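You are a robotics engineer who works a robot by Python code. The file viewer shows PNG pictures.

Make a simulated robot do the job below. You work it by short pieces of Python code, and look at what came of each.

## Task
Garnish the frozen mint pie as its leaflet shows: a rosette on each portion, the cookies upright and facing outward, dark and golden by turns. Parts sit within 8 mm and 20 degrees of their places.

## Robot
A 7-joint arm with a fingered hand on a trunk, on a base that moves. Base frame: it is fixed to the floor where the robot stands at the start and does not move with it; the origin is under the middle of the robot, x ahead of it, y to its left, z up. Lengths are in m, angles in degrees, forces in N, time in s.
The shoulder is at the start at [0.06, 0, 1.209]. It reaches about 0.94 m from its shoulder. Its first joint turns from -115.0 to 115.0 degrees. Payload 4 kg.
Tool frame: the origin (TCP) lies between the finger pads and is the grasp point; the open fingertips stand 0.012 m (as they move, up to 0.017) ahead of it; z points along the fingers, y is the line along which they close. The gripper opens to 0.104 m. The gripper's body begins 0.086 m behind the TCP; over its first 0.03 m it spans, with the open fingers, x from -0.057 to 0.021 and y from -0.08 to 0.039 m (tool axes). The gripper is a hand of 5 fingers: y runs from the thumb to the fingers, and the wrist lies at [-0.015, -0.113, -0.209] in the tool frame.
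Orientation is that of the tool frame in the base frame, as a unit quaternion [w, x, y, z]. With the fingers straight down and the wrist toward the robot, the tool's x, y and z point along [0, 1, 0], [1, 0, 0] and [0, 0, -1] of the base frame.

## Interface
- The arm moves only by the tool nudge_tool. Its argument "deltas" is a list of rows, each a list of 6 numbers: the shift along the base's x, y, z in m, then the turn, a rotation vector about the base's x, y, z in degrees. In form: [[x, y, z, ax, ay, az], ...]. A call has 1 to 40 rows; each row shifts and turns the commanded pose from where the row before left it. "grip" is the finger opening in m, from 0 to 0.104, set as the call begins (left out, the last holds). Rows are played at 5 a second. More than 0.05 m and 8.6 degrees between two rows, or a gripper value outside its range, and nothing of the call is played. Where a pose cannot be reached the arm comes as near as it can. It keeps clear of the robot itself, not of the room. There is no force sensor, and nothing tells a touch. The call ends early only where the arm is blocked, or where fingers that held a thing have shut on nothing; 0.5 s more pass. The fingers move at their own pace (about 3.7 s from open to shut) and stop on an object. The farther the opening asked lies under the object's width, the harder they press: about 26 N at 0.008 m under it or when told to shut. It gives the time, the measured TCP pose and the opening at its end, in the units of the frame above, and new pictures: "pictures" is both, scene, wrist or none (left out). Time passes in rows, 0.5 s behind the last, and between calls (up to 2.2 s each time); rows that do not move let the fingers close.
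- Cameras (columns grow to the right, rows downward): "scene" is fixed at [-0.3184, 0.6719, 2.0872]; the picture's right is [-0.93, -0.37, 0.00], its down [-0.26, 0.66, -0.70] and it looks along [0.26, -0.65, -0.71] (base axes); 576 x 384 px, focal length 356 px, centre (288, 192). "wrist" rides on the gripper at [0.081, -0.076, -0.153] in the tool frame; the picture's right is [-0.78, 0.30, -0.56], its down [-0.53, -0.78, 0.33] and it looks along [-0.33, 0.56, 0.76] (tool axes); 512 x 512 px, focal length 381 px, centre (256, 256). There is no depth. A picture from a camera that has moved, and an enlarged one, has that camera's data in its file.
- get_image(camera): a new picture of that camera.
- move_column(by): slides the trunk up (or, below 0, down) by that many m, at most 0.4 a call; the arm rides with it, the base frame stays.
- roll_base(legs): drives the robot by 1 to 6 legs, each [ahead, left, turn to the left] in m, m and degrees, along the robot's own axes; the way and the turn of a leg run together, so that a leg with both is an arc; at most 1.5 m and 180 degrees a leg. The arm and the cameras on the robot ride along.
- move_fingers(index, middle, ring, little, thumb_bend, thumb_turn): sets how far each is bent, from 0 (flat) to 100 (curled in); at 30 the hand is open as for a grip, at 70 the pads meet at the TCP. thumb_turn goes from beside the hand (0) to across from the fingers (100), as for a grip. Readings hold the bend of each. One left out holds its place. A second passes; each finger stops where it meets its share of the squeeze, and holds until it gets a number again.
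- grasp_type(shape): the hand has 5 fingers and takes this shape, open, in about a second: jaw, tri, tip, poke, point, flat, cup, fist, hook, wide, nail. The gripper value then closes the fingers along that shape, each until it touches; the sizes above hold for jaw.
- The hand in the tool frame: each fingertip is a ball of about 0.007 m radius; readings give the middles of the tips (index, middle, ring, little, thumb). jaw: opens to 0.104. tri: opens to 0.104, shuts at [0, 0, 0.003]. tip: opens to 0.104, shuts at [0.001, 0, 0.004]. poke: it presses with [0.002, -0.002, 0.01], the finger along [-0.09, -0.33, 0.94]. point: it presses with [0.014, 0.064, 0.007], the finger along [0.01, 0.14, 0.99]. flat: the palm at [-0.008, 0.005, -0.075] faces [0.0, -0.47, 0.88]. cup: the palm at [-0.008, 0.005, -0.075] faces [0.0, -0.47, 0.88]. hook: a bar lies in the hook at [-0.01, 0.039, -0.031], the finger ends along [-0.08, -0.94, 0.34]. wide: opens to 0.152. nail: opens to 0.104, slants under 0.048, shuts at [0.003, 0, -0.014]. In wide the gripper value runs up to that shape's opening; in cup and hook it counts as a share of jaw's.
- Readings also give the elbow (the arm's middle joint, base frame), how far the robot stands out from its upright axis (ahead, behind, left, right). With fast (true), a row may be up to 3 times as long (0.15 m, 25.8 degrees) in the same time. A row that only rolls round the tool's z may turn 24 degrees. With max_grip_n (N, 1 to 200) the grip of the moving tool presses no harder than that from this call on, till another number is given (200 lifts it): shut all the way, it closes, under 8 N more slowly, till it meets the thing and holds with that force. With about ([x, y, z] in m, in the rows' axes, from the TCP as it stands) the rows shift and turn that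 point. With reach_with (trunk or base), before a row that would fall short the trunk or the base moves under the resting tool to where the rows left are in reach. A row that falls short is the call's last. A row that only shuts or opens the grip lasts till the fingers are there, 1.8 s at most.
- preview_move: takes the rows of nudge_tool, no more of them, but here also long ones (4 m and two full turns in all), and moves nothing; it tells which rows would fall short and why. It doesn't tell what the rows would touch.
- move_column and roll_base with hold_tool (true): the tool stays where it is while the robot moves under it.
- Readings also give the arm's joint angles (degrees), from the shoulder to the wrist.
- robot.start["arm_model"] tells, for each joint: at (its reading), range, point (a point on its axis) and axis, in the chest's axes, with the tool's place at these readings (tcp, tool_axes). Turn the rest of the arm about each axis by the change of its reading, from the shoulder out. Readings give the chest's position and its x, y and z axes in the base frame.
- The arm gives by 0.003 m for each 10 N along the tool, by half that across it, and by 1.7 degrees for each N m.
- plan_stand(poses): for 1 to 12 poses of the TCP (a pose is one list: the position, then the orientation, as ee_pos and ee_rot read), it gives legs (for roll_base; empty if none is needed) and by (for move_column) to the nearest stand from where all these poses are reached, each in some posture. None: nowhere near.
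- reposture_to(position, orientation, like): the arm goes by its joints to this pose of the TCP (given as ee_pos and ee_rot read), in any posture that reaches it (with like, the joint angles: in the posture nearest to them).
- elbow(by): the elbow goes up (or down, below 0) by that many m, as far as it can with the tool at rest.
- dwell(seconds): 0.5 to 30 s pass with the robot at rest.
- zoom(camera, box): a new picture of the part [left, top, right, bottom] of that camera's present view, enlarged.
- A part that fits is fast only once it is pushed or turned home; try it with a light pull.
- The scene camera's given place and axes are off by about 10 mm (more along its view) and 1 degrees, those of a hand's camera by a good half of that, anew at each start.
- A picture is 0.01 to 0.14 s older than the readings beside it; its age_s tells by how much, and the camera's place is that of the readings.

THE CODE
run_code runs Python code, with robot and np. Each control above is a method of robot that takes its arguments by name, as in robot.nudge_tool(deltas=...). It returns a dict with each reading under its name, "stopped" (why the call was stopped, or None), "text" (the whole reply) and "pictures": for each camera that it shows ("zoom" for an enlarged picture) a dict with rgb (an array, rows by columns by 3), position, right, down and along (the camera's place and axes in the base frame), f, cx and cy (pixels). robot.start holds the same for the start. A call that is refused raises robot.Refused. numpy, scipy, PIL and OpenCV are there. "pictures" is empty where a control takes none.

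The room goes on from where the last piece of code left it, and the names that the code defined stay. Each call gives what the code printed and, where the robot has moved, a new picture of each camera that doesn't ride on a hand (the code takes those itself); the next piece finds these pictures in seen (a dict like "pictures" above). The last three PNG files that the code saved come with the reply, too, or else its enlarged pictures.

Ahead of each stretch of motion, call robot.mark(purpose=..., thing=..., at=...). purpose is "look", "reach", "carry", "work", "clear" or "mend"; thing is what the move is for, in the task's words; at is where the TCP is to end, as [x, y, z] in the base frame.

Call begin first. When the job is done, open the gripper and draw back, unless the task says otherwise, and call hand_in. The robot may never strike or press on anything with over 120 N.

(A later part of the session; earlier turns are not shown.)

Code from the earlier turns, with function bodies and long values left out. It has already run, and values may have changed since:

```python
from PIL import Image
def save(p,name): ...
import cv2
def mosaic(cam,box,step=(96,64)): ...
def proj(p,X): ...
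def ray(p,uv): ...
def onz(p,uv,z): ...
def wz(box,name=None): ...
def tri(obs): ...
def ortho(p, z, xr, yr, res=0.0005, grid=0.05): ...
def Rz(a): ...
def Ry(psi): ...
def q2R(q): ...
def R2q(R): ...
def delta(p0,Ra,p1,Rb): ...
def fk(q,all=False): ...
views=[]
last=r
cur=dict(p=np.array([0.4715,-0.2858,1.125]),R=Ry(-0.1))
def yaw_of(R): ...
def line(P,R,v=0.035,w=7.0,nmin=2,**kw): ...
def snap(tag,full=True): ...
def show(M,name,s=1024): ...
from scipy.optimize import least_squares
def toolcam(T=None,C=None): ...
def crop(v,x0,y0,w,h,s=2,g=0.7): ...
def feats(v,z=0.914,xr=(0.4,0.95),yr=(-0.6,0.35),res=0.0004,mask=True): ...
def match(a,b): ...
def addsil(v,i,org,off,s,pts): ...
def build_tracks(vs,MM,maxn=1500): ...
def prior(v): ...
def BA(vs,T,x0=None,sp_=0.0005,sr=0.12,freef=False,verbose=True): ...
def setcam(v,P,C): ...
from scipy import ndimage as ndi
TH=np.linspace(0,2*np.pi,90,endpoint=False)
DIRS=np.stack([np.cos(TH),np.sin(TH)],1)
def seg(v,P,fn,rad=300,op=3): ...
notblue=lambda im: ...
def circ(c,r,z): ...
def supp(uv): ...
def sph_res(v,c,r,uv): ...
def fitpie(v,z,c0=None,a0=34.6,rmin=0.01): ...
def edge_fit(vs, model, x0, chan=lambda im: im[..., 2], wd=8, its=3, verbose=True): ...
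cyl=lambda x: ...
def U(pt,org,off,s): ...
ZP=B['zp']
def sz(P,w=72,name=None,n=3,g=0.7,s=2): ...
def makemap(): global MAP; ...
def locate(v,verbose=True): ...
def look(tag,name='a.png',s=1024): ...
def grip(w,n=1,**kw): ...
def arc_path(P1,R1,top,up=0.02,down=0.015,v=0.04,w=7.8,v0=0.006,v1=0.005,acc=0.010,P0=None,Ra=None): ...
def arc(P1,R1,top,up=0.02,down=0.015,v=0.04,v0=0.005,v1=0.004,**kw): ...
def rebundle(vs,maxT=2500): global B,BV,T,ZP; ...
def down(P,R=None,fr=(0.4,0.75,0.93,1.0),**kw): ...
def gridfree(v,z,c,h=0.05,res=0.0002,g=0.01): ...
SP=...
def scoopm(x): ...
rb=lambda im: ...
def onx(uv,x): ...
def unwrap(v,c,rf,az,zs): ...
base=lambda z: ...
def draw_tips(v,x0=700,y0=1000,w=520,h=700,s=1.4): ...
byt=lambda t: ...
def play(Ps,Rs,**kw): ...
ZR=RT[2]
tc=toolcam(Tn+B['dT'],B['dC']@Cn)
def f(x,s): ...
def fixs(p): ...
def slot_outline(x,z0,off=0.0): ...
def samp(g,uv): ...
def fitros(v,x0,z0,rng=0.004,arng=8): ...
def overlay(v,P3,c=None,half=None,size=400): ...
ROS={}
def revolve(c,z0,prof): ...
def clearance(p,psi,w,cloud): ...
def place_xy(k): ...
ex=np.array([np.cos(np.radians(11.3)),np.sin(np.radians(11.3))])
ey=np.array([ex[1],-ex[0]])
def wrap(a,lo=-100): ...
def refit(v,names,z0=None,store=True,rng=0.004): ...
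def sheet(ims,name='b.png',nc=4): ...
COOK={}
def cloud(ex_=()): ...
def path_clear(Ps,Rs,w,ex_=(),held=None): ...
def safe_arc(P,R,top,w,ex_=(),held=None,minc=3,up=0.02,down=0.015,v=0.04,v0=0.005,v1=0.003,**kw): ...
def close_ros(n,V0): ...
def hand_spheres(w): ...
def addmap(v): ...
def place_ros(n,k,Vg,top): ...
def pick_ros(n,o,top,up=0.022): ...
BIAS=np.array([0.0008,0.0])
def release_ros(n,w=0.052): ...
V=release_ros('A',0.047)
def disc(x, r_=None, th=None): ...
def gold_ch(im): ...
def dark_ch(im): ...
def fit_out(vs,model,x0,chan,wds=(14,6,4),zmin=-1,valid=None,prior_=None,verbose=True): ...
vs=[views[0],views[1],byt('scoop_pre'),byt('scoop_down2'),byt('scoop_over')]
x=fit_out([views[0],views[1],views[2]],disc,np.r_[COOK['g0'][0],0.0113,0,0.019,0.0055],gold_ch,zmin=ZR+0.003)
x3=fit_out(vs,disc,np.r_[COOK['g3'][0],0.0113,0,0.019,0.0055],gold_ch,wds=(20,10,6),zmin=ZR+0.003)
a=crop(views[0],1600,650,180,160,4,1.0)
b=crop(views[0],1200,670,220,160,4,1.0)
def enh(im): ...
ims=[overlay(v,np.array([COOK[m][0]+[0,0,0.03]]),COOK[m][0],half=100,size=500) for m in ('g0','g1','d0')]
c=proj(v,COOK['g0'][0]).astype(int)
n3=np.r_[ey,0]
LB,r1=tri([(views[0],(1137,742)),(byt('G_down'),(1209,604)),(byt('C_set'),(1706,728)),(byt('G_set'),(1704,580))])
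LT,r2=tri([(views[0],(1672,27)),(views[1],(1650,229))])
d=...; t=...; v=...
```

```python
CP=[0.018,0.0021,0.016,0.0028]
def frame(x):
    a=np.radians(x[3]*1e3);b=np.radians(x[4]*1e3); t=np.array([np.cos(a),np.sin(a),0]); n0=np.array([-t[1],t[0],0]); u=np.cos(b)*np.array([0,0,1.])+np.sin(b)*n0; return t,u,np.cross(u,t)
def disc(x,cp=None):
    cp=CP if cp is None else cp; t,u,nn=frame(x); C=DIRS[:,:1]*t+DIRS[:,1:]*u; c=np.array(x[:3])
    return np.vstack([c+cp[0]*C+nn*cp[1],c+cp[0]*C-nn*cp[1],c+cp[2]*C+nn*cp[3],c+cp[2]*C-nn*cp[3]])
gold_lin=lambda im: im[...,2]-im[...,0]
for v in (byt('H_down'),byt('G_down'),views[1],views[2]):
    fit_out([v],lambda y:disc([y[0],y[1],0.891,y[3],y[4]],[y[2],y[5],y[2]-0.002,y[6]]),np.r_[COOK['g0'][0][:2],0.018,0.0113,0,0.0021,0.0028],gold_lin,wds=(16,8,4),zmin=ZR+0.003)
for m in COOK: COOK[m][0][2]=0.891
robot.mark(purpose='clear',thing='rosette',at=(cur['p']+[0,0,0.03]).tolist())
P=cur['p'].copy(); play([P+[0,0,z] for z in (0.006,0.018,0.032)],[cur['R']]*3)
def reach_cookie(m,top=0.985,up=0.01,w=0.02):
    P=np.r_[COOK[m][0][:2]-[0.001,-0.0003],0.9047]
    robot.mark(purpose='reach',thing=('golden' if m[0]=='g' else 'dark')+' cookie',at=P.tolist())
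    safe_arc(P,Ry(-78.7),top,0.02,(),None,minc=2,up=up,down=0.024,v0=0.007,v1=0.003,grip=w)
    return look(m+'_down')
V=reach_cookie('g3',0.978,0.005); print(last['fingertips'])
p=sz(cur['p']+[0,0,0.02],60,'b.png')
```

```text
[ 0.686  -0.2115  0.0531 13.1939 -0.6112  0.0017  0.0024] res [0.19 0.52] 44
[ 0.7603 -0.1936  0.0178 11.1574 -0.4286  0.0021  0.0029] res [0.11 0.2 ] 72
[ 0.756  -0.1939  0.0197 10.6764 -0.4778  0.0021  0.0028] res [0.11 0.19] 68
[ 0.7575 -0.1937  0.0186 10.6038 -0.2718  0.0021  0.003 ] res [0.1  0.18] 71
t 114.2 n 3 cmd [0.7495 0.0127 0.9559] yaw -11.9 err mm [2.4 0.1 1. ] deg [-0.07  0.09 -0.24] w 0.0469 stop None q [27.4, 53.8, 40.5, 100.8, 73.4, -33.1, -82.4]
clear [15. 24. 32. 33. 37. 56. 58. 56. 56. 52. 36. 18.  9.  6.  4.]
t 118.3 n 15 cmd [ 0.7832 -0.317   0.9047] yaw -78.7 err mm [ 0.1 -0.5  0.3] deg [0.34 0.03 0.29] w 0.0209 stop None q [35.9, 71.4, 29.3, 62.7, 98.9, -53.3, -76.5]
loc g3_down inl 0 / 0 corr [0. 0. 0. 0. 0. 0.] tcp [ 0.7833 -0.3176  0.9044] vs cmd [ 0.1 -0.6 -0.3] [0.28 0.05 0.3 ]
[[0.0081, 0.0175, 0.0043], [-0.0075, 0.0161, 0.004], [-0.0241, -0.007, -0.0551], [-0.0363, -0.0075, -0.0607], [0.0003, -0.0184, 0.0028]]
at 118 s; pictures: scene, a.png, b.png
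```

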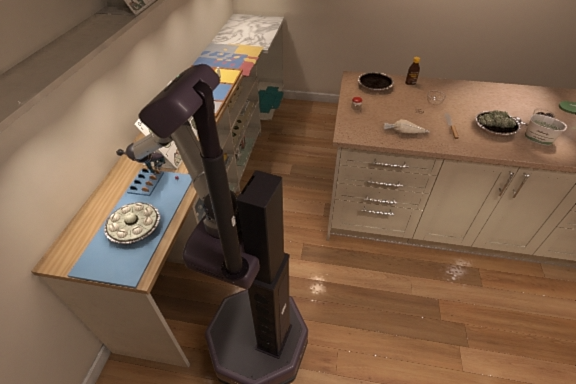

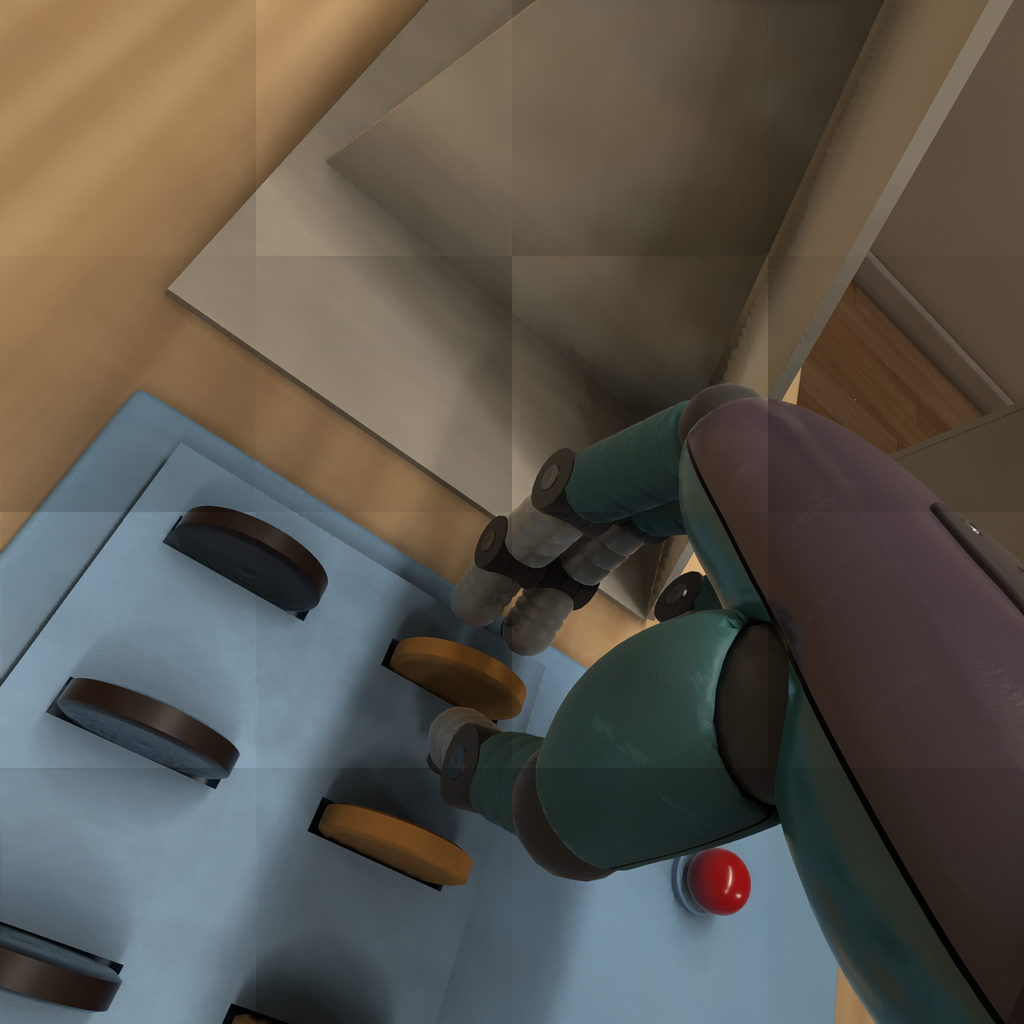

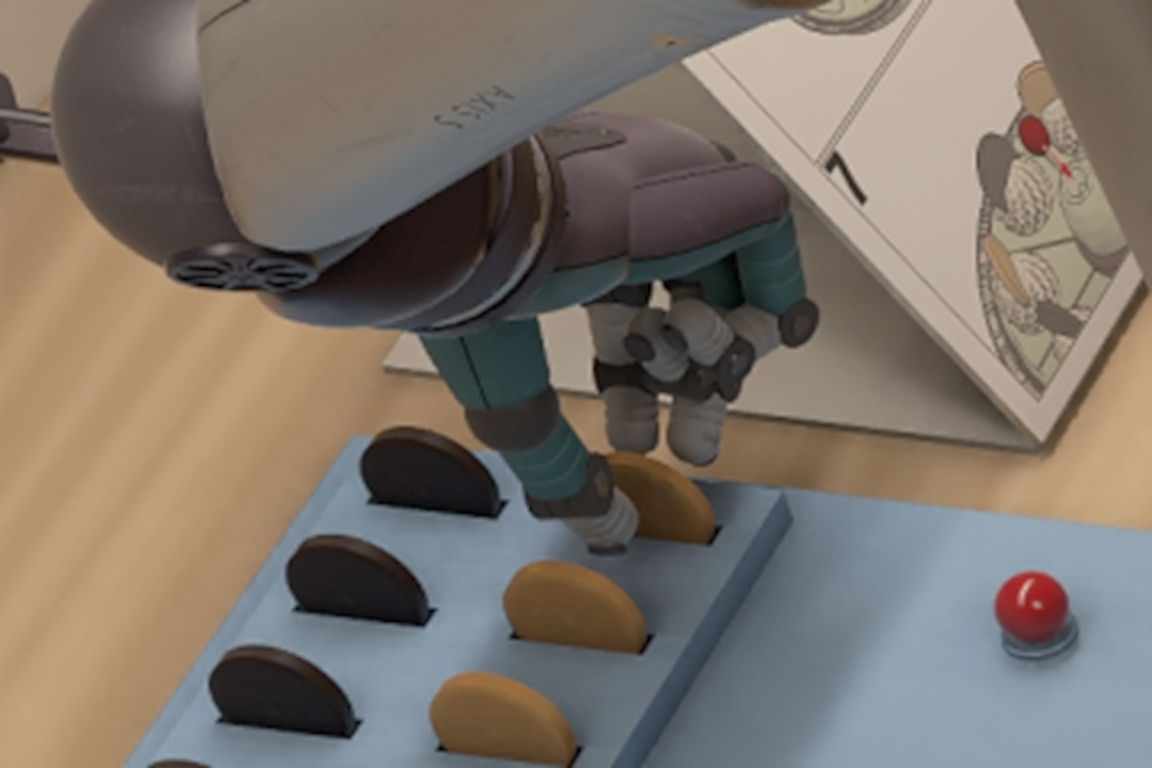

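```python
CP=[0.0179,0.0021,0.0159,0.0029]
def thumbmask(v):
    m=np.zeros((2048,2048),np.uint8); tip=v['tips'][4]; a=-tip[1]-0.001; ip=np.array([0,-0.021-0.66*a,-0.021])
    cv2.fillConvexPoly(m,cv2.convexHull(proj(tc,np.r_[tip+0.0095*SP,ip+0.012*SP]).astype(np.int32)),255)
    cv2.fillPoly(m,[np.array([[470,730],[540,715],[570,665],[650,610],[700,560],[1024,560],[1024,1024],[500,900]])*2],255)
    return m
def nothumb(v,pt,P3):
    if 'tm' not in v: v['tm']=thumbmask(v)
    u=pt.astype(int).clip(0,2047); return v['tm'][u[:,1],u[:,0]]==0
dark_lin=lambda im: im[...,2]
def fit_rack(v,m):
    x=fit_out([v],disc,np.r_[COOK[m][0],0.0113,0],gold_lin if m[0]=='g' else dark_lin,wds=(18,8,4),zmin=ZR+0.003,valid=nothumb,prior_=lambda x:[(x[2]-0.891)/0.0001,(x[3]-0.0113)/0.002,x[4]/0.003])
    t,u,nn=frame(x); e=v['tR'].T@(x[:3]+0.01*u-v['tp']); print('grip pt in tool',e); return x,e
x,e=fit_rack(V,'g3'); sheet([overlay(V,disc(x)[:180:2],size=500)])
```

```text
[ 0.7846 -0.3165  0.891  10.827  -0.252 ] res [0.11 0.22] 71
grip pt in tool [ 0.0015 -0.0007  0.0034]
at 118 s; pictures: b.png
```

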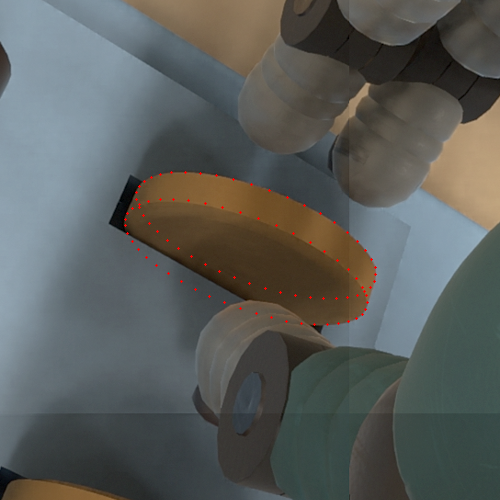

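```python
grip(0.0,max_grip_n=8)
Vg=look('g3_grip',None); x,e=fit_rack(Vg,'g3'); sheet([overlay(Vg,disc(x)[:180:2],size=800)])
```

```text
t 120.1 n 1 cmd [ 0.7832 -0.317   0.9047] yaw -78.7 err mm [ 0.5 -0.2  0.3] deg [0.34 0.03 0.29] w 0.0019 stop None q [35.9, 71.4, 29.3, 62.7, 98.9, -53.3, -76.5]
[[0.0097, 0.0084, 0.0034], [-0.0087, 0.007, 0.0038], [0.0003, -0.0091, 0.003]]
loc g3_grip inl 0 / 0 corr [0. 0. 0. 0. 0. 0.] tcp [ 0.7837 -0.3173  0.9044] vs cmd [ 0.5 -0.3 -0.3] [0.27 0.04 0.3 ]
[ 0.7844 -0.3159  0.891  10.596  -0.2907] res [0.11 0.24] 55
grip pt in tool [ 0.001  -0.0011  0.0034]
at 120 s; pictures: scene, b.png
```

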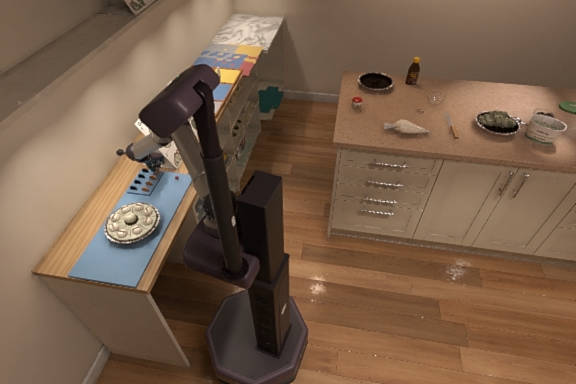

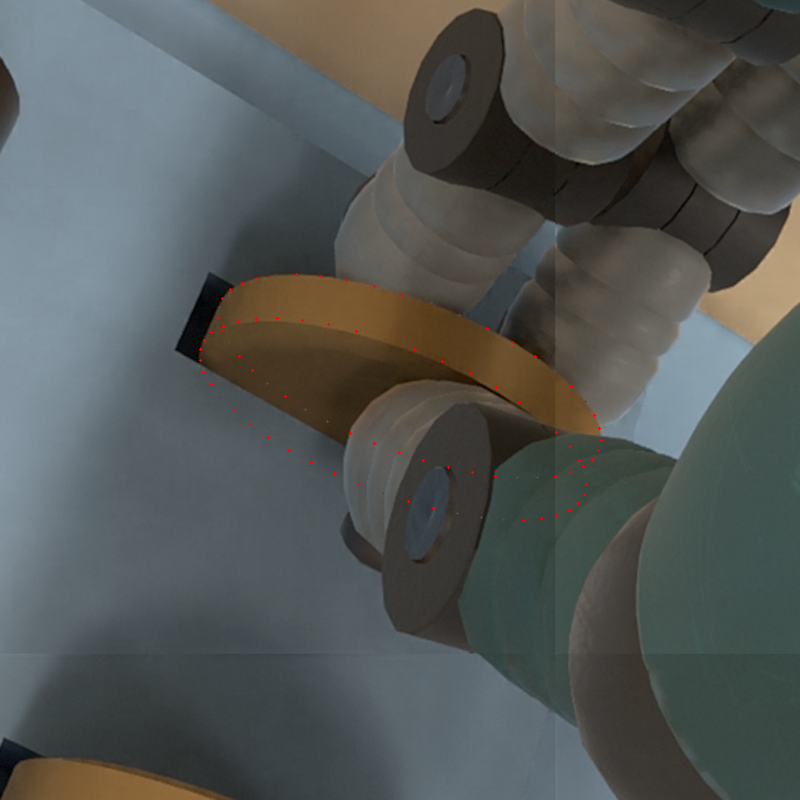

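```python
def cname(m): return ('golden' if m[0]=='g' else 'dark')+' cookie'
ck_held=np.array([[0.014*np.cos(a),0,0.0135+0.014*np.sin(a),0.004] for a in TH[::6]])
def carry_cookie(m,n,x,Vg,top):
    global CT
    CT=Vg['tR'].T@(x[:3]-Vg['tp']); dy=x[3]*1e3-yaw_of(Vg['tR'])
    psi=wrap(ROS[n][2]-dy); R=Ry(psi)
    P=np.r_[ROS[n][:2]-BIAS,ZP+0.0205+0.0045+0.018]-R@CT
    robot.mark(purpose='carry',thing=cname(m),at=(P-[0,0,0.019]).tolist())
    safe_arc(P,R,top,0.003,(m,),ck_held,minc=2,up=0.036,down=0.005,v0=0.003,v1=0.003,v=0.038)
    return look(m+'_over')
V=carry_cookie('g3','D',x,Vg,0.985)
x0=np.r_[V['tp']+V['tR']@CT,(yaw_of(V['tR'])+90)/1e3,0]
sheet([overlay(V,np.r_[disc(x0)[:180:2],slot_outline(ROS['D'],ZP)],size=900,half=200)])
```

```text
clear [ 2.  6. 15. 29. 35. 38. 45. 46. 48. 46. 27. 17. 13.  8.]
t 124.0 n 14 cmd [ 0.6907 -0.0745  0.97  ] yaw -77.1 err mm [0.3 0.1 0.6] deg [0.21 0.14 0.02] w 0.0024 stop None q [22.2, 51.0, 35.7, 97.8, 101.6, -64.9, -46.8]
loc g3_over inl 294 / 357 corr [-1.32  0.23 -0.    0.05  0.03  0.01] tcp [ 0.6908 -0.0741  0.9703] vs cmd [0.1 0.4 0.3] [ 0.26  0.14 -0.05]
at 124 s; pictures: scene, a.png, b.png
```

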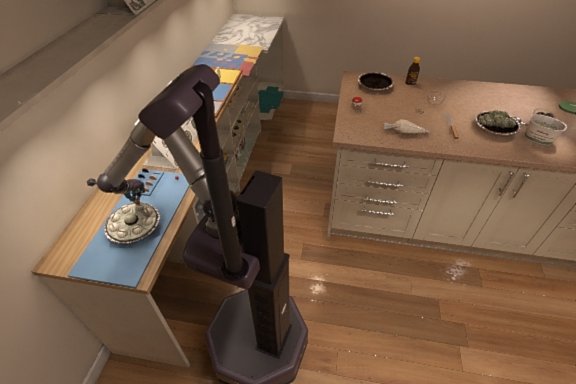

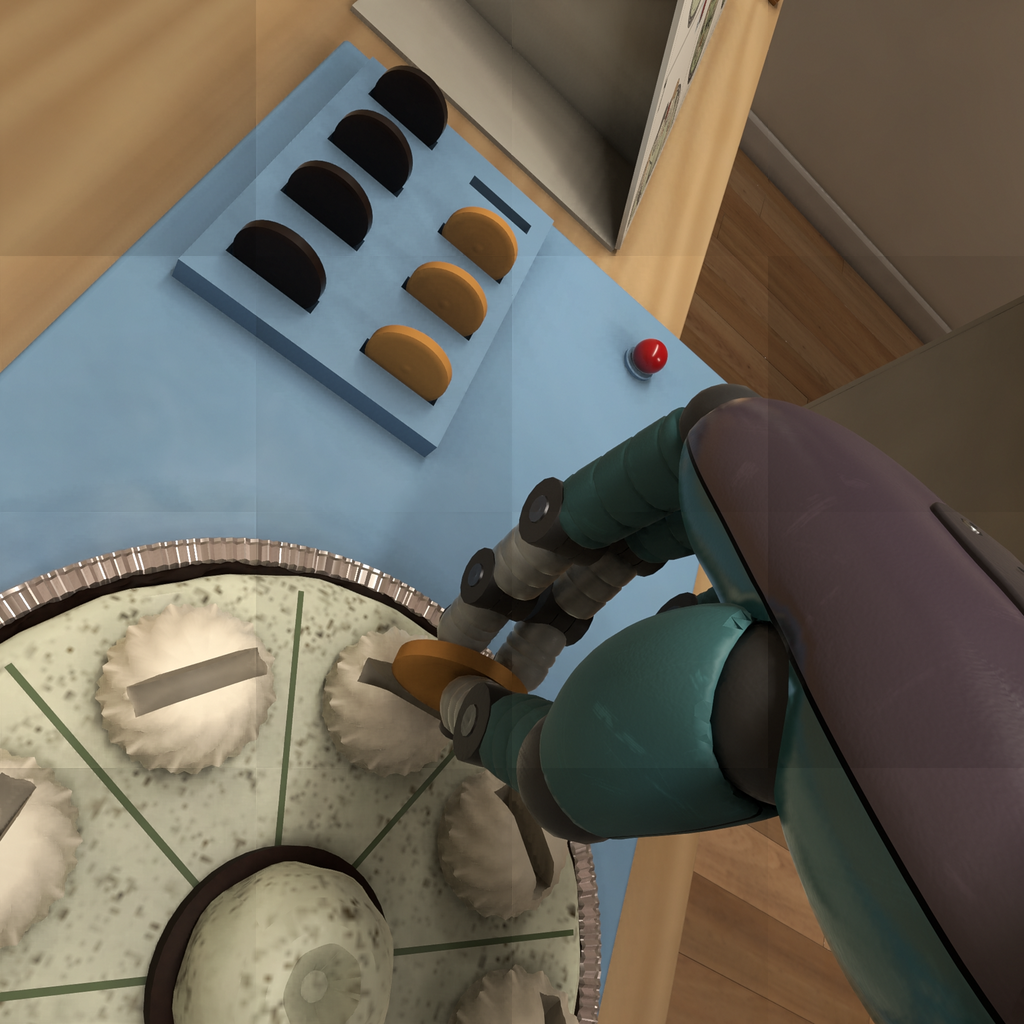

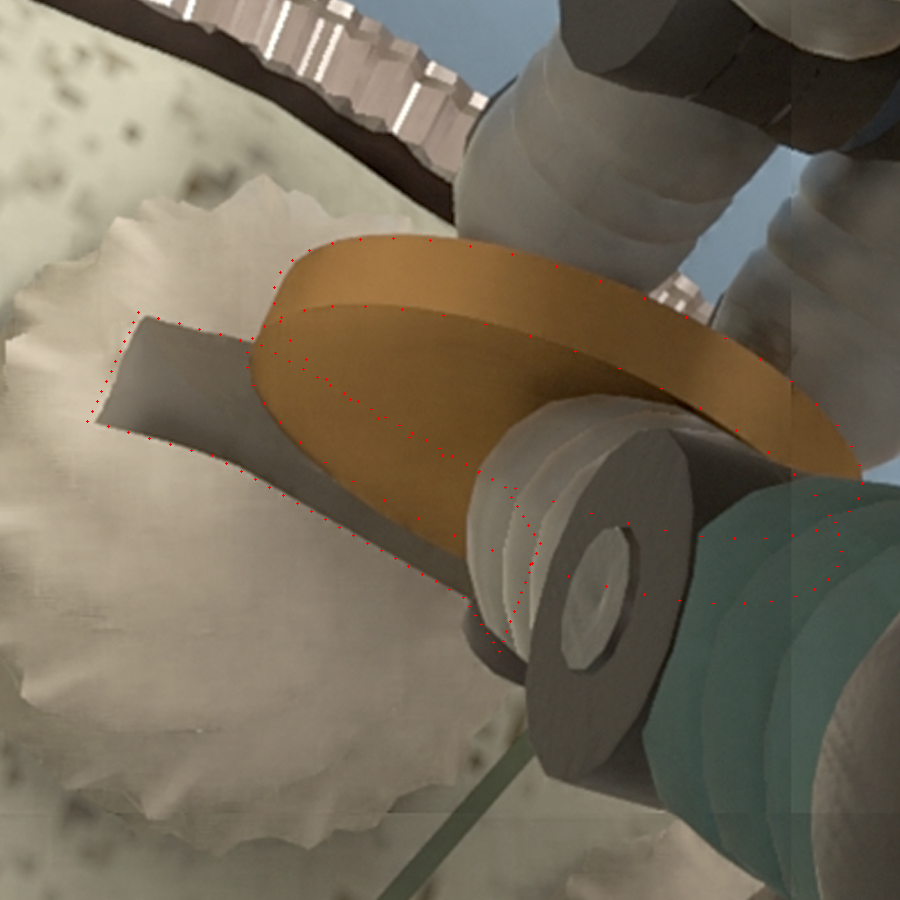

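```python
def fit_hand(v,m):
    x0=np.r_[v['tp']+v['tR']@CT,(yaw_of(v['tR'])+90)/1e3,0]
    def pri(x):
        e=v['tR'].T@(x[:3]-x0[:3]); return [e[2]/0.0002,e[0]/0.001,(x[3]-x0[3])/0.003,x[4]/0.004]
    return fit_out([v],disc,x0,gold_lin if m[0]=='g' else dark_lin,wds=(12,6,4),valid=nothumb,prior_=pri)
def slot_err(x,n):
    t,u,nn=frame(x); a=np.radians(ROS[n][2]); ts=np.array([np.cos(a),np.sin(a)]); ns=np.array([-ts[1],ts[0]])
    d=ROS[n][:2]-(x[:3]-0.013*u)[:2]; da=(ROS[n][2]-x[3]*1e3+90)%180-90
    print('slot err along %.1f across %.1f yaw %.1f  centre h %.1f'%(d@ts*1e3,d@ns*1e3,da,(x[2]-ZP)*1e3)); return d,da
x=fit_hand(V,'g3'); d,da=slot_err(x,'D'); print(fitros(V,ROS['D'],ZP,rng=0.001,arng=0)); refit(V,'H',ZP)
ims=[]
for tag,n in (('B_set','C'),('D_set','B'),('D_set','C')):
    v=byt(tag); a=np.radians(ROS[n][2]); ts=np.array([np.cos(a),np.sin(a),0]); ns=np.array([-ts[1],ts[0],0]); c=np.r_[ROS[n][:2],ZP]
    if (v['position']-c)@ns>0: ns=-ns
    Sg,Zg=np.meshgrid(np.arange(-0.025,0.025,0.0001),np.arange(0.025,-0.005,-0.0001))
    uv=proj(v,c+ns*0.0037+Sg[...,None]*ts+Zg[...,None]*[0,0,1]).astype(np.float32); im=cv2.remap(v['rgb'],uv[...,0],uv[...,1],cv2.INTER_CUBIC)
    for z in range(0,25,5): cv2.line(im,(0,250-z*10),(40,250-z*10),(255,0,0),1); cv2.putText(im,str(z),(42,254-z*10),0,0.4,(255,0,0),1)
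    ims.append(im)
sheet(ims)
```

```text
[ 0.6911 -0.0724  0.9569 10.665  -1.5143] res [0.19 0.41] 84
slot err along 0.9 across -1.3 yaw 1.3  centre h 43.4
(array([ 0.6918, -0.073 ,  9.8514]), np.float64(0.4465404748916626))
H [ 0.7387 -0.0401 58.293 ] 0.85 d [-0.3  0.1 -0.2]
at 124 s; pictures: b.png
```

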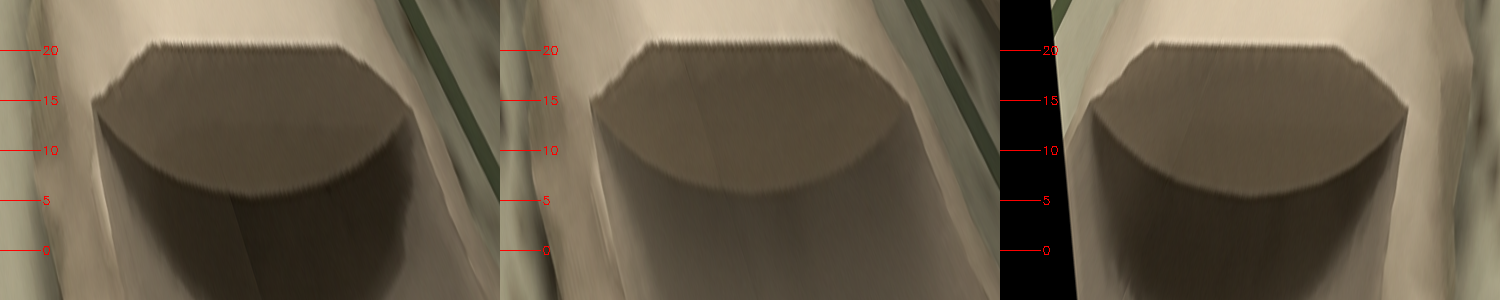

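```python
def insert(m,n,x,V):
    d,da=slot_err(x,n); assert np.linalg.norm(d)<0.005 and abs(da)<8
    R1=Rz(da if abs(da)>1.5 else 0)@cur['R']; dz=ZP+0.0240-x[2]; P=cur['p'].copy()
    play([P+np.r_[d*h,dz*f] for h,f in ((0.8,0.06),(1,0.16),(1,0.4),(1,0.7),(1,0.92),(1,1))],[R1]*6)
    V=look(m+'_in',None); x=fit_hand(V,m); slot_err(x,n)
    sheet([overlay(V,np.r_[disc(x)[:180:2],slot_outline(ROS[n],ZP)],size=800,half=200)]); return V,x
V,x=insert('g3','D',x,V)
```

```text
slot err along 0.9 across -1.3 yaw 1.3  centre h 43.4
t 125.6 n 6 cmd [ 0.6918 -0.0756  0.9506] yaw -77.1 err mm [ 0.7 -0.1  0.7] deg [0.21 0.14 0.02] w 0.0025 stop None q [21.6, 53.4, 34.4, 97.2, 99.8, -63.8, -45.1]
loc g3_in inl 276 / 339 corr [-0.21 -0.33  0.35  0.05 -0.   -0.05] tcp [ 0.692  -0.0762  0.9512] vs cmd [ 0.2 -0.7  0.6] [ 0.27  0.12 -0.06]
[ 0.6923 -0.0746  0.9378 10.9401 -1.358 ] res [0.16 0.34] 66
slot err along 0.2 across 1.2 yaw 1.0  centre h 24.2
at 126 s; pictures: scene, b.png
```

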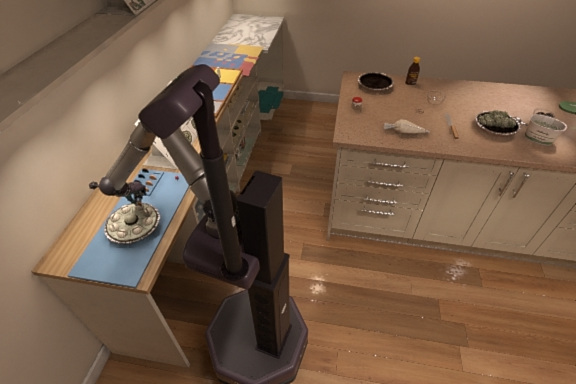

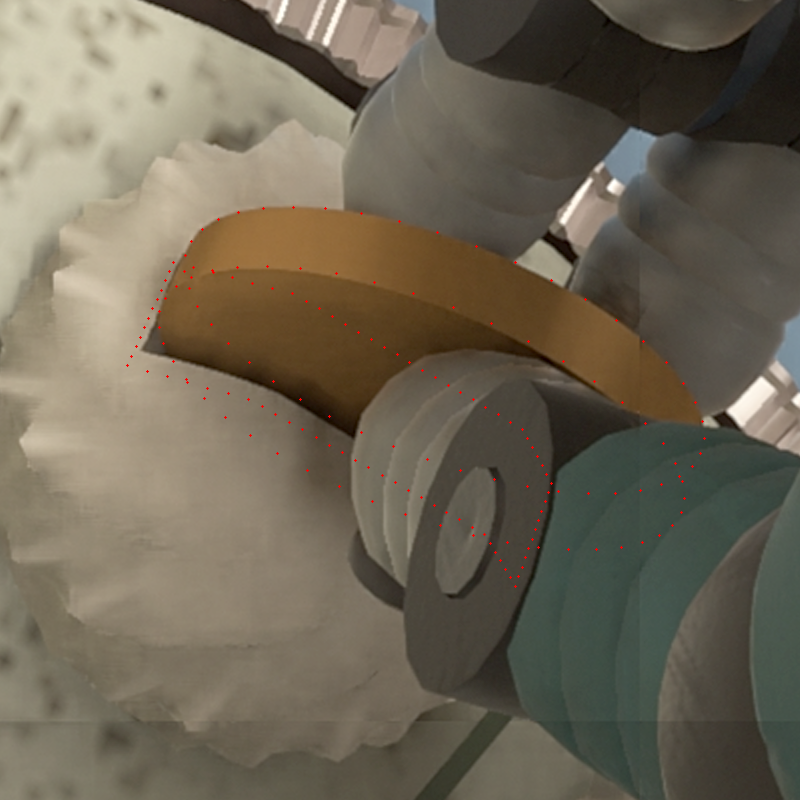

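```python
def release_cookie(m,n,x):
    robot.mark(purpose='clear',thing=cname(m),at=(cur['p']+[0,0,0.03]).tolist())
    grip(0.02); V=look(m+'_rel',None)
    x=fit_out([V],disc,np.r_[x[:2],ZP+0.0233,x[3:]],gold_lin if m[0]=='g' else dark_lin,wds=(14,6,4),zmin=ZP+0.022,valid=nothumb,prior_=lambda y:[(y[2]-ZP-0.0233)/0.0001,(y[3]-x[3])/0.003,y[4]/0.004])
    COOK[m]=(x[:3].copy(),x[3]*1e3); return overlay(V,np.r_[disc(x)[:180:2],slot_outline(ROS[n],ZP)],size=500,half=200)
def close_cookie(m,V):
    x,e=fit_rack(V,m); e=e-[0,-0.0008,0.0036]; assert np.linalg.norm(e)<0.005
    if abs(e[0])>0.0017 or abs(e[1])>0.0011 or abs(e[2])>0.0013:
        print('corr',e); play([cur['p']+0.8*V['tR']@e]*5,[cur['R']]*5,grip=0.0)
        if last['width']>0.0045: grip(0.0)
    else: grip(0.0)
    Vg=look(m+'_grip',None); x,e=fit_rack(Vg,m); assert 0.0008<last['width']<0.005
    return Vg,x
def fetch(m,n,top1,top2,ims):
    V=reach_cookie(m,top1,0.018); Vg,x=close_cookie(m,V); ims.append(overlay(Vg,disc(x)[:180:2],size=500,half=200))
    V=carry_cookie(m,n,x,Vg,top2); x=fit_hand(V,m); slot_err(x,n)
    ims.append(overlay(V,np.r_[disc(x)[:180:2],slot_outline(ROS[n],ZP)],size=500,half=170)); sheet(ims); return V,x
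ims=[release_cookie('g3','D',x)]
V,x=fetch('g2','E',0.978,1.002,ims)
```

```text
t 127.1 n 1 cmd [ 0.6918 -0.0756  0.9506] yaw -77.1 err mm [ 0.7 -0.2  0.7] deg [0.21 0.14 0.02] w 0.0197 stop None q [21.6, 53.4, 34.4, 97.2, 99.8, -63.8, -45.1]
[[0.0093, 0.0172, 0.0039], [-0.0084, 0.0174, 0.0045], [0.0003, -0.0184, 0.0027]]
loc g3_rel inl 257 / 331 corr [-0.12 -0.27  0.33  0.05  0.   -0.05] tcp [ 0.6921 -0.0763  0.9512] vs cmd [ 0.2 -0.7  0.6] [ 0.27  0.12 -0.05]
[ 0.6922 -0.0754  0.9369 10.5802  0.868 ] res [0.17 0.31] 62
clear [ 7.  7.  7. 16. 45. 58. 55. 38. 19.  9.  7.  4.]
t 130.8 n 12 cmd [ 0.775  -0.2758  0.9047] yaw -78.7 err mm [ 1.7 -0.3  0.2] deg [-0.14  0.22  0.06] w 0.0197 stop None q [33.0, 68.9, 28.6, 68.9, 97.7, -54.6, -69.4]
loc g2_down inl 0 / 0 corr [0. 0. 0. 0. 0. 0.] tcp [ 0.7763 -0.2758  0.9046] vs cmd [ 1.3 -0.1 -0.1] [-0.16  0.13  0.06]
[ 0.7765 -0.2765  0.891  10.5477 -0.1321] res [0.1  0.29] 72
grip pt in tool [0.0001 0.0007 0.0036]
corr [ 0.0001  0.0015 -0.    ]
t 132.4 n 5 cmd [ 0.7753 -0.2769  0.9047] yaw -78.7 err mm [ 1.3  0.9 -0.9] deg [-0.14  0.22  0.06] w 0.0 stop None q [33.1, 68.9, 28.6, 68.8, 97.7, -54.6, -69.6]
loc g2_grip inl 0 / 0 corr [0. 0. 0. 0. 0. 0.] tcp [ 0.7759 -0.2763  0.9039] vs cmd [ 0.6  0.7 -0.8] [-0.2   0.13  0.07]
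[ 0.776  -0.2751  0.891   7.7432 -0.2684] res [0.17 0.24] 53
grip pt in tool [ 0.0004 -0.0011  0.0029]
Traceback (most recent call last):
  File "code57", line 20, in <module>
    V,x=fetch('g2','E',0.978,1.002,ims)
        ~~~~~^^^^^^^^^^^^^^^^^^^^^^^^^^
  File "code57", line 16, in fetch
    V=reach_cookie(m,top1,0.018); Vg,x=close_cookie(m,V); ims.append(overlay(Vg,disc(x)[:180:2],size=500,half=200))
                                       ~~~~~~~~~~~~^^^^^
  File "code57", line 13, in close_cookie
    Vg=look(m+'_grip',None); x,e=fit_rack(Vg,m); assert 0.0008<last['width']<0.005
                                                        ^^^^^^^^^^^^^^^^^^^^^^^^^^
AssertionError
at 132 s; pictures: scene, a.png
```

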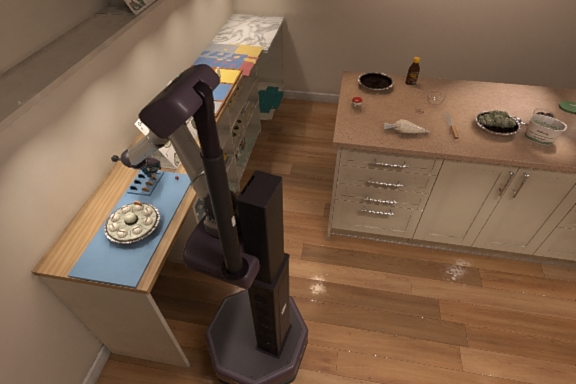

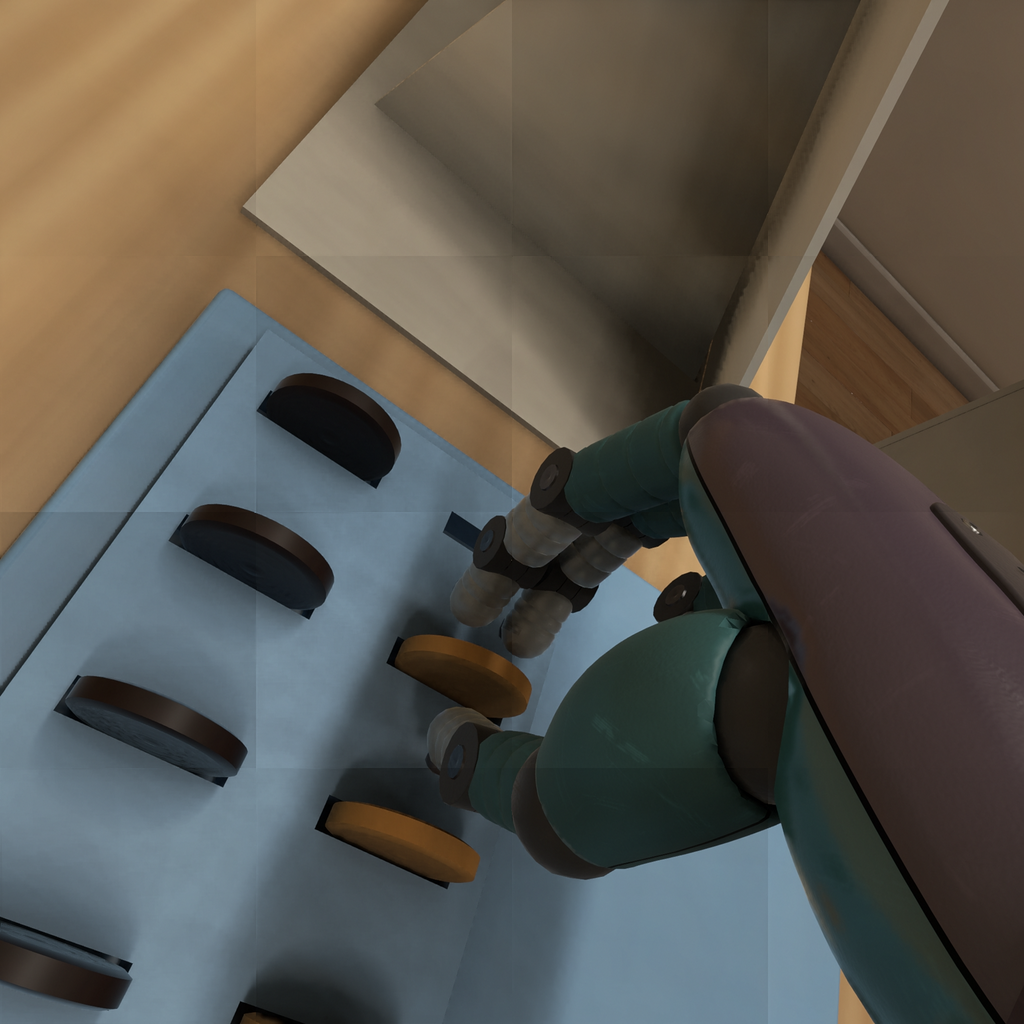

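```python
Vg=views[-1]; print(last['text']); x,e=fit_rack(Vg,'g2')
sheet([overlay(Vg,disc(x)[:180:2],size=700,half=200),cv2.resize(ims[0],(700,700))]); r=robot.get_image(camera='wrist'); print({k:v for k,v in r.items() if k!='pictures'})
```

```text
time: 132.4
ee_pos: [0.7766, -0.276, 0.9038]
ee_rot: [0.001, 0.995, 0.099, -0.002]
width: 0.0
shape: tri
bend: [69.0, 69.0, 98.0, 99.0, 70.0, 100.0]
fingertips: [[0.0078, 0.0081, 0.0041], [-0.0078, 0.0068, 0.005], [-0.0254, -0.0062, -0.0595], [-0.036, -0.0089, -0.0652], [0.0003, -0.0096, 0.0034]]
joint angles: [33.1, 68.9, 28.6, 68.8, 97.7, -54.6, -69.6]
elbow: [0.4664, -0.1772, 1.3359]
joints allow a turn about the tool's z of: [60.0, -60.0]
trunk travel left (down, up): [-0.789, 0.201]
robot x, y, heading: [0.1319, -0.0054, -0.1]
stands out: [0.675, 0.276, 0.276, 0.327]
chest position: [0.1352, -0.0015, 1.2102]
chest axes: [[1.0, 0.002, -0.002], [-0.002, 1.0, 0.0004], [0.002, -0.0004, 1.0]]
[ 0.776  -0.2751  0.891   7.7432 -0.2684] res [0.17 0.24] 53
grip pt in tool [ 0.0004 -0.0011  0.0029]
{'stopped': None, 'text': 'taken', 'taken': ''}
at 132 s; pictures: b.png
```

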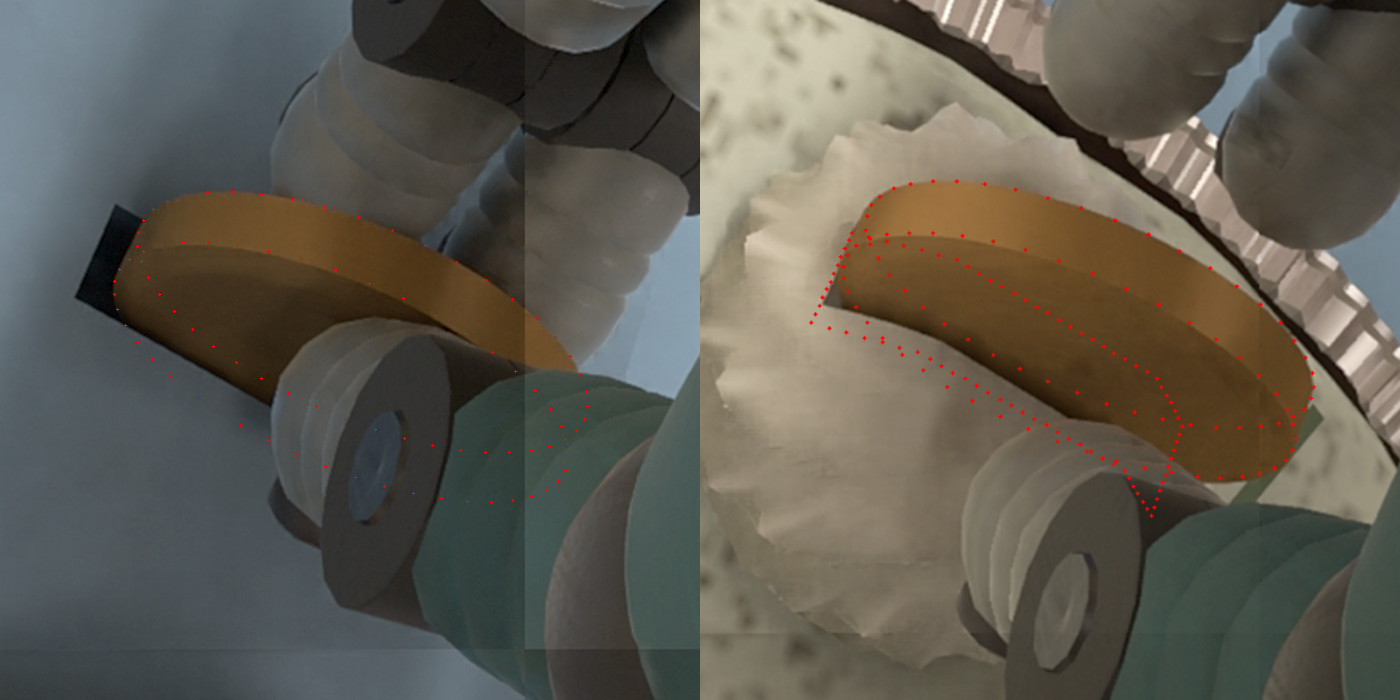

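```python
def close_cookie(m,V):
    x,e=fit_rack(V,m); e=e-[0,-0.0008,0.0036]; assert np.linalg.norm(e)<0.005
    if abs(e[0])>0.0017 or abs(e[1])>0.0011 or abs(e[2])>0.0013:
        print('corr',e); play([cur['p']+V['tR']@e]*5,[cur['R']]*5,grip=0.0)
        if last['width']>0.0045: grip(0.0)
    else: grip(0.0)
    Vg=look(m+'_grip',None); x,e=fit_rack(Vg,m); assert last['width']<0.005 and np.linalg.norm(e-[0,-0.001,0.0036])<0.003
    return Vg,x
x[3]=0.0095
V=carry_cookie('g2','E',x,Vg,1.002); x=fit_hand(V,'g2'); slot_err(x,'E'); print(fitros(V,ROS['E'],ZP,rng=0.001,arng=0))
refit(V,'GAH',ZP)
sheet([overlay(V,np.r_[disc(x)[:180:2],slot_outline(ROS['E'],ZP)],size=800,half=170)])
```

```text
clear [ 2.  7. 16. 31. 41. 50. 61. 62. 54. 23. 18. 22. 19. 26. 23. 12.  7.]
t 137.1 n 17 cmd [0.6628 0.0731 0.9695] yaw -74.2 err mm [-0.2  1.5  1.3] deg [-0.   -0.   -0.04] w 0.0003 stop None q [6.0, 52.6, 39.4, 97.8, 106.5, -73.7, -35.8]
loc g2_over inl 555 / 615 corr [-0.31 -0.62  0.11  0.01  0.06  0.01] tcp [0.6621 0.0729 0.9704] vs cmd [-0.7 -0.1  0.9] [ 0.02  0.01 -0.1 ]
[ 0.6619  0.0747  0.9575  9.998  -2.2597] res [0.15 0.36] 80
slot err along 1.6 across -1.3 yaw 3.9  centre h 43.9
(array([ 0.6636,  0.0736, 11.9098]), np.float64(0.47258275747299194))
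G [  0.7179   0.0598 -32.4936] 0.81 d [ 0.1 -0.2  0.5]
A [  0.75     0.0142 -79.0665] 0.77 d [-0.1 -0.  -0.1]
H [ 0.739  -0.0405 59.0844] 0.75 d [ 0.4 -0.4  0.8]
at 137 s; pictures: scene, a.png, b.png
```

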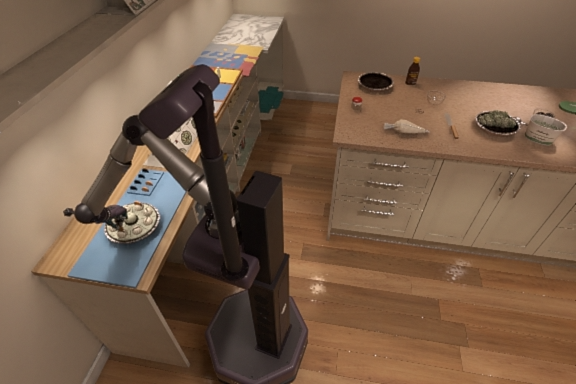

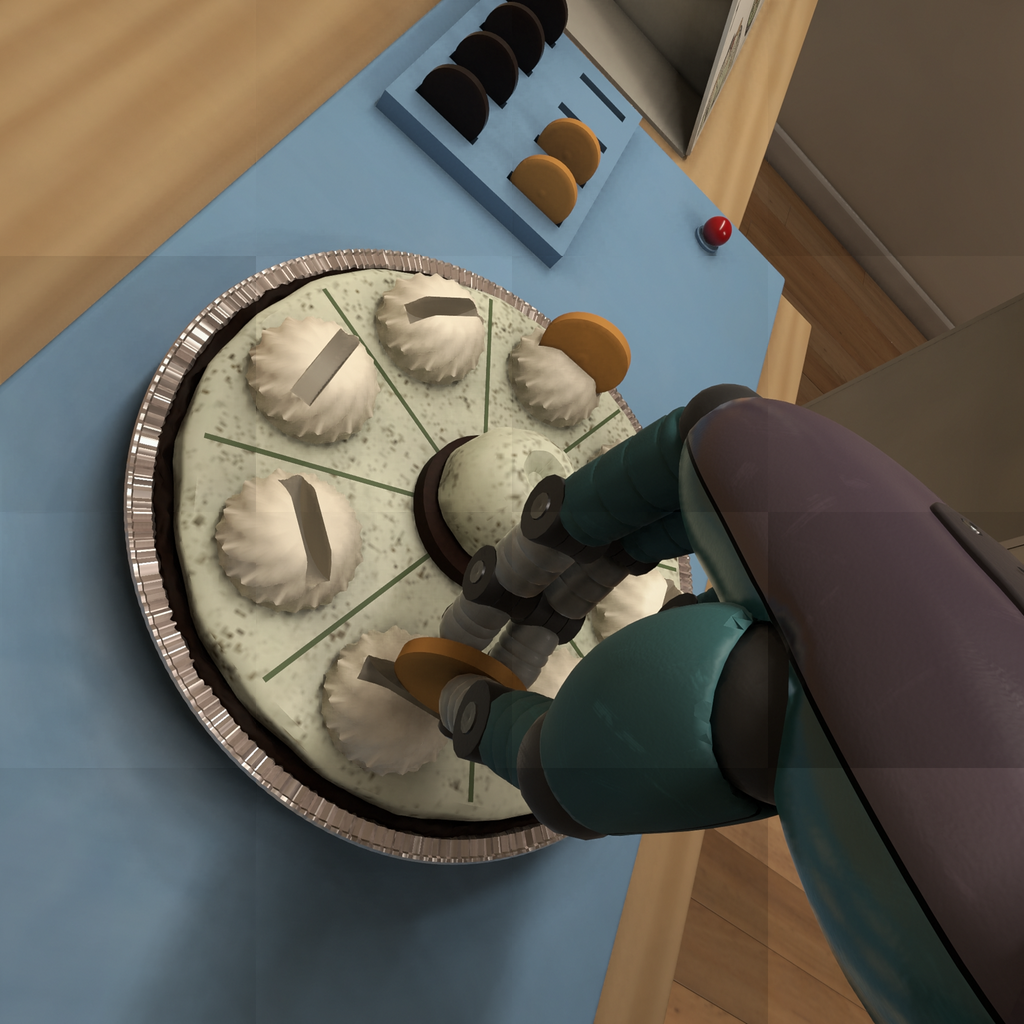

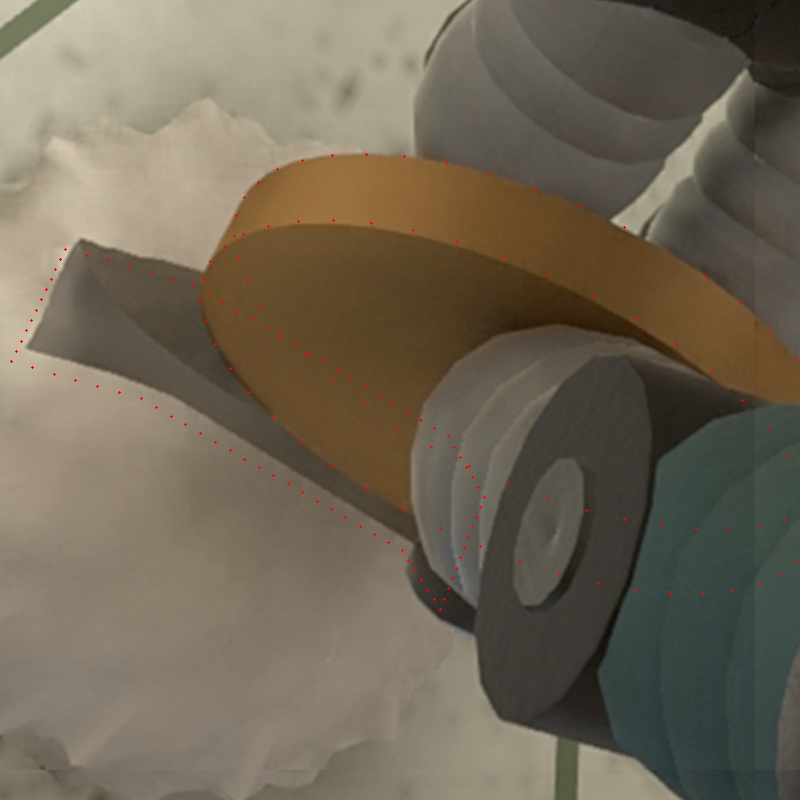

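```python
ROS['E']=np.array([0.6636,0.0735,12.6])
def insert(m,n,x,V,gain=0.85):
    d,da=slot_err(x,n); assert np.linalg.norm(d)<0.005 and abs(da)<8
    R1=Rz(da if abs(da)>1.5 else 0)@cur['R']; dz=ZP+0.0240-x[2]; P=cur['p'].copy(); d=d*gain
    play([P+np.r_[d*h,dz*f] for h,f in ((0.8,0.06),(1,0.16),(1,0.4),(1,0.7),(1,0.92),(1,1))],[R1]*6)
    V=look(m+'_in',None); x=fit_hand(V,m); slot_err(x,n)
    sheet([overlay(V,np.r_[disc(x)[:180:2],slot_outline(ROS[n],ZP)],size=800,half=200)],'c.png'); return V,x
V,x=insert('g2','E',x,V)
```

```text
slot err along 1.3 across -2.1 yaw 2.6  centre h 43.9
t 138.6 n 6 cmd [0.6643 0.0716 0.9496] yaw -71.6 err mm [0.8 0.1 2.4] deg [-0.   -0.   -0.32] w 0.0003 stop None q [5.7, 54.6, 38.1, 98.3, 103.5, -71.4, -35.4]
loc g2_in inl 512 / 582 corr [-0.74 -0.43 -0.39  0.03  0.05  0.03] tcp [0.6638 0.0711 0.951 ] vs cmd [-0.6 -0.5  1.4] [-0.03  0.04 -0.23]
[ 0.6635  0.0728  0.9381 12.7039 -1.9802] res [0.12 0.35] 63
slot err along 0.2 across 0.2 yaw -0.1  centre h 24.5
at 139 s; pictures: scene, c.png
```

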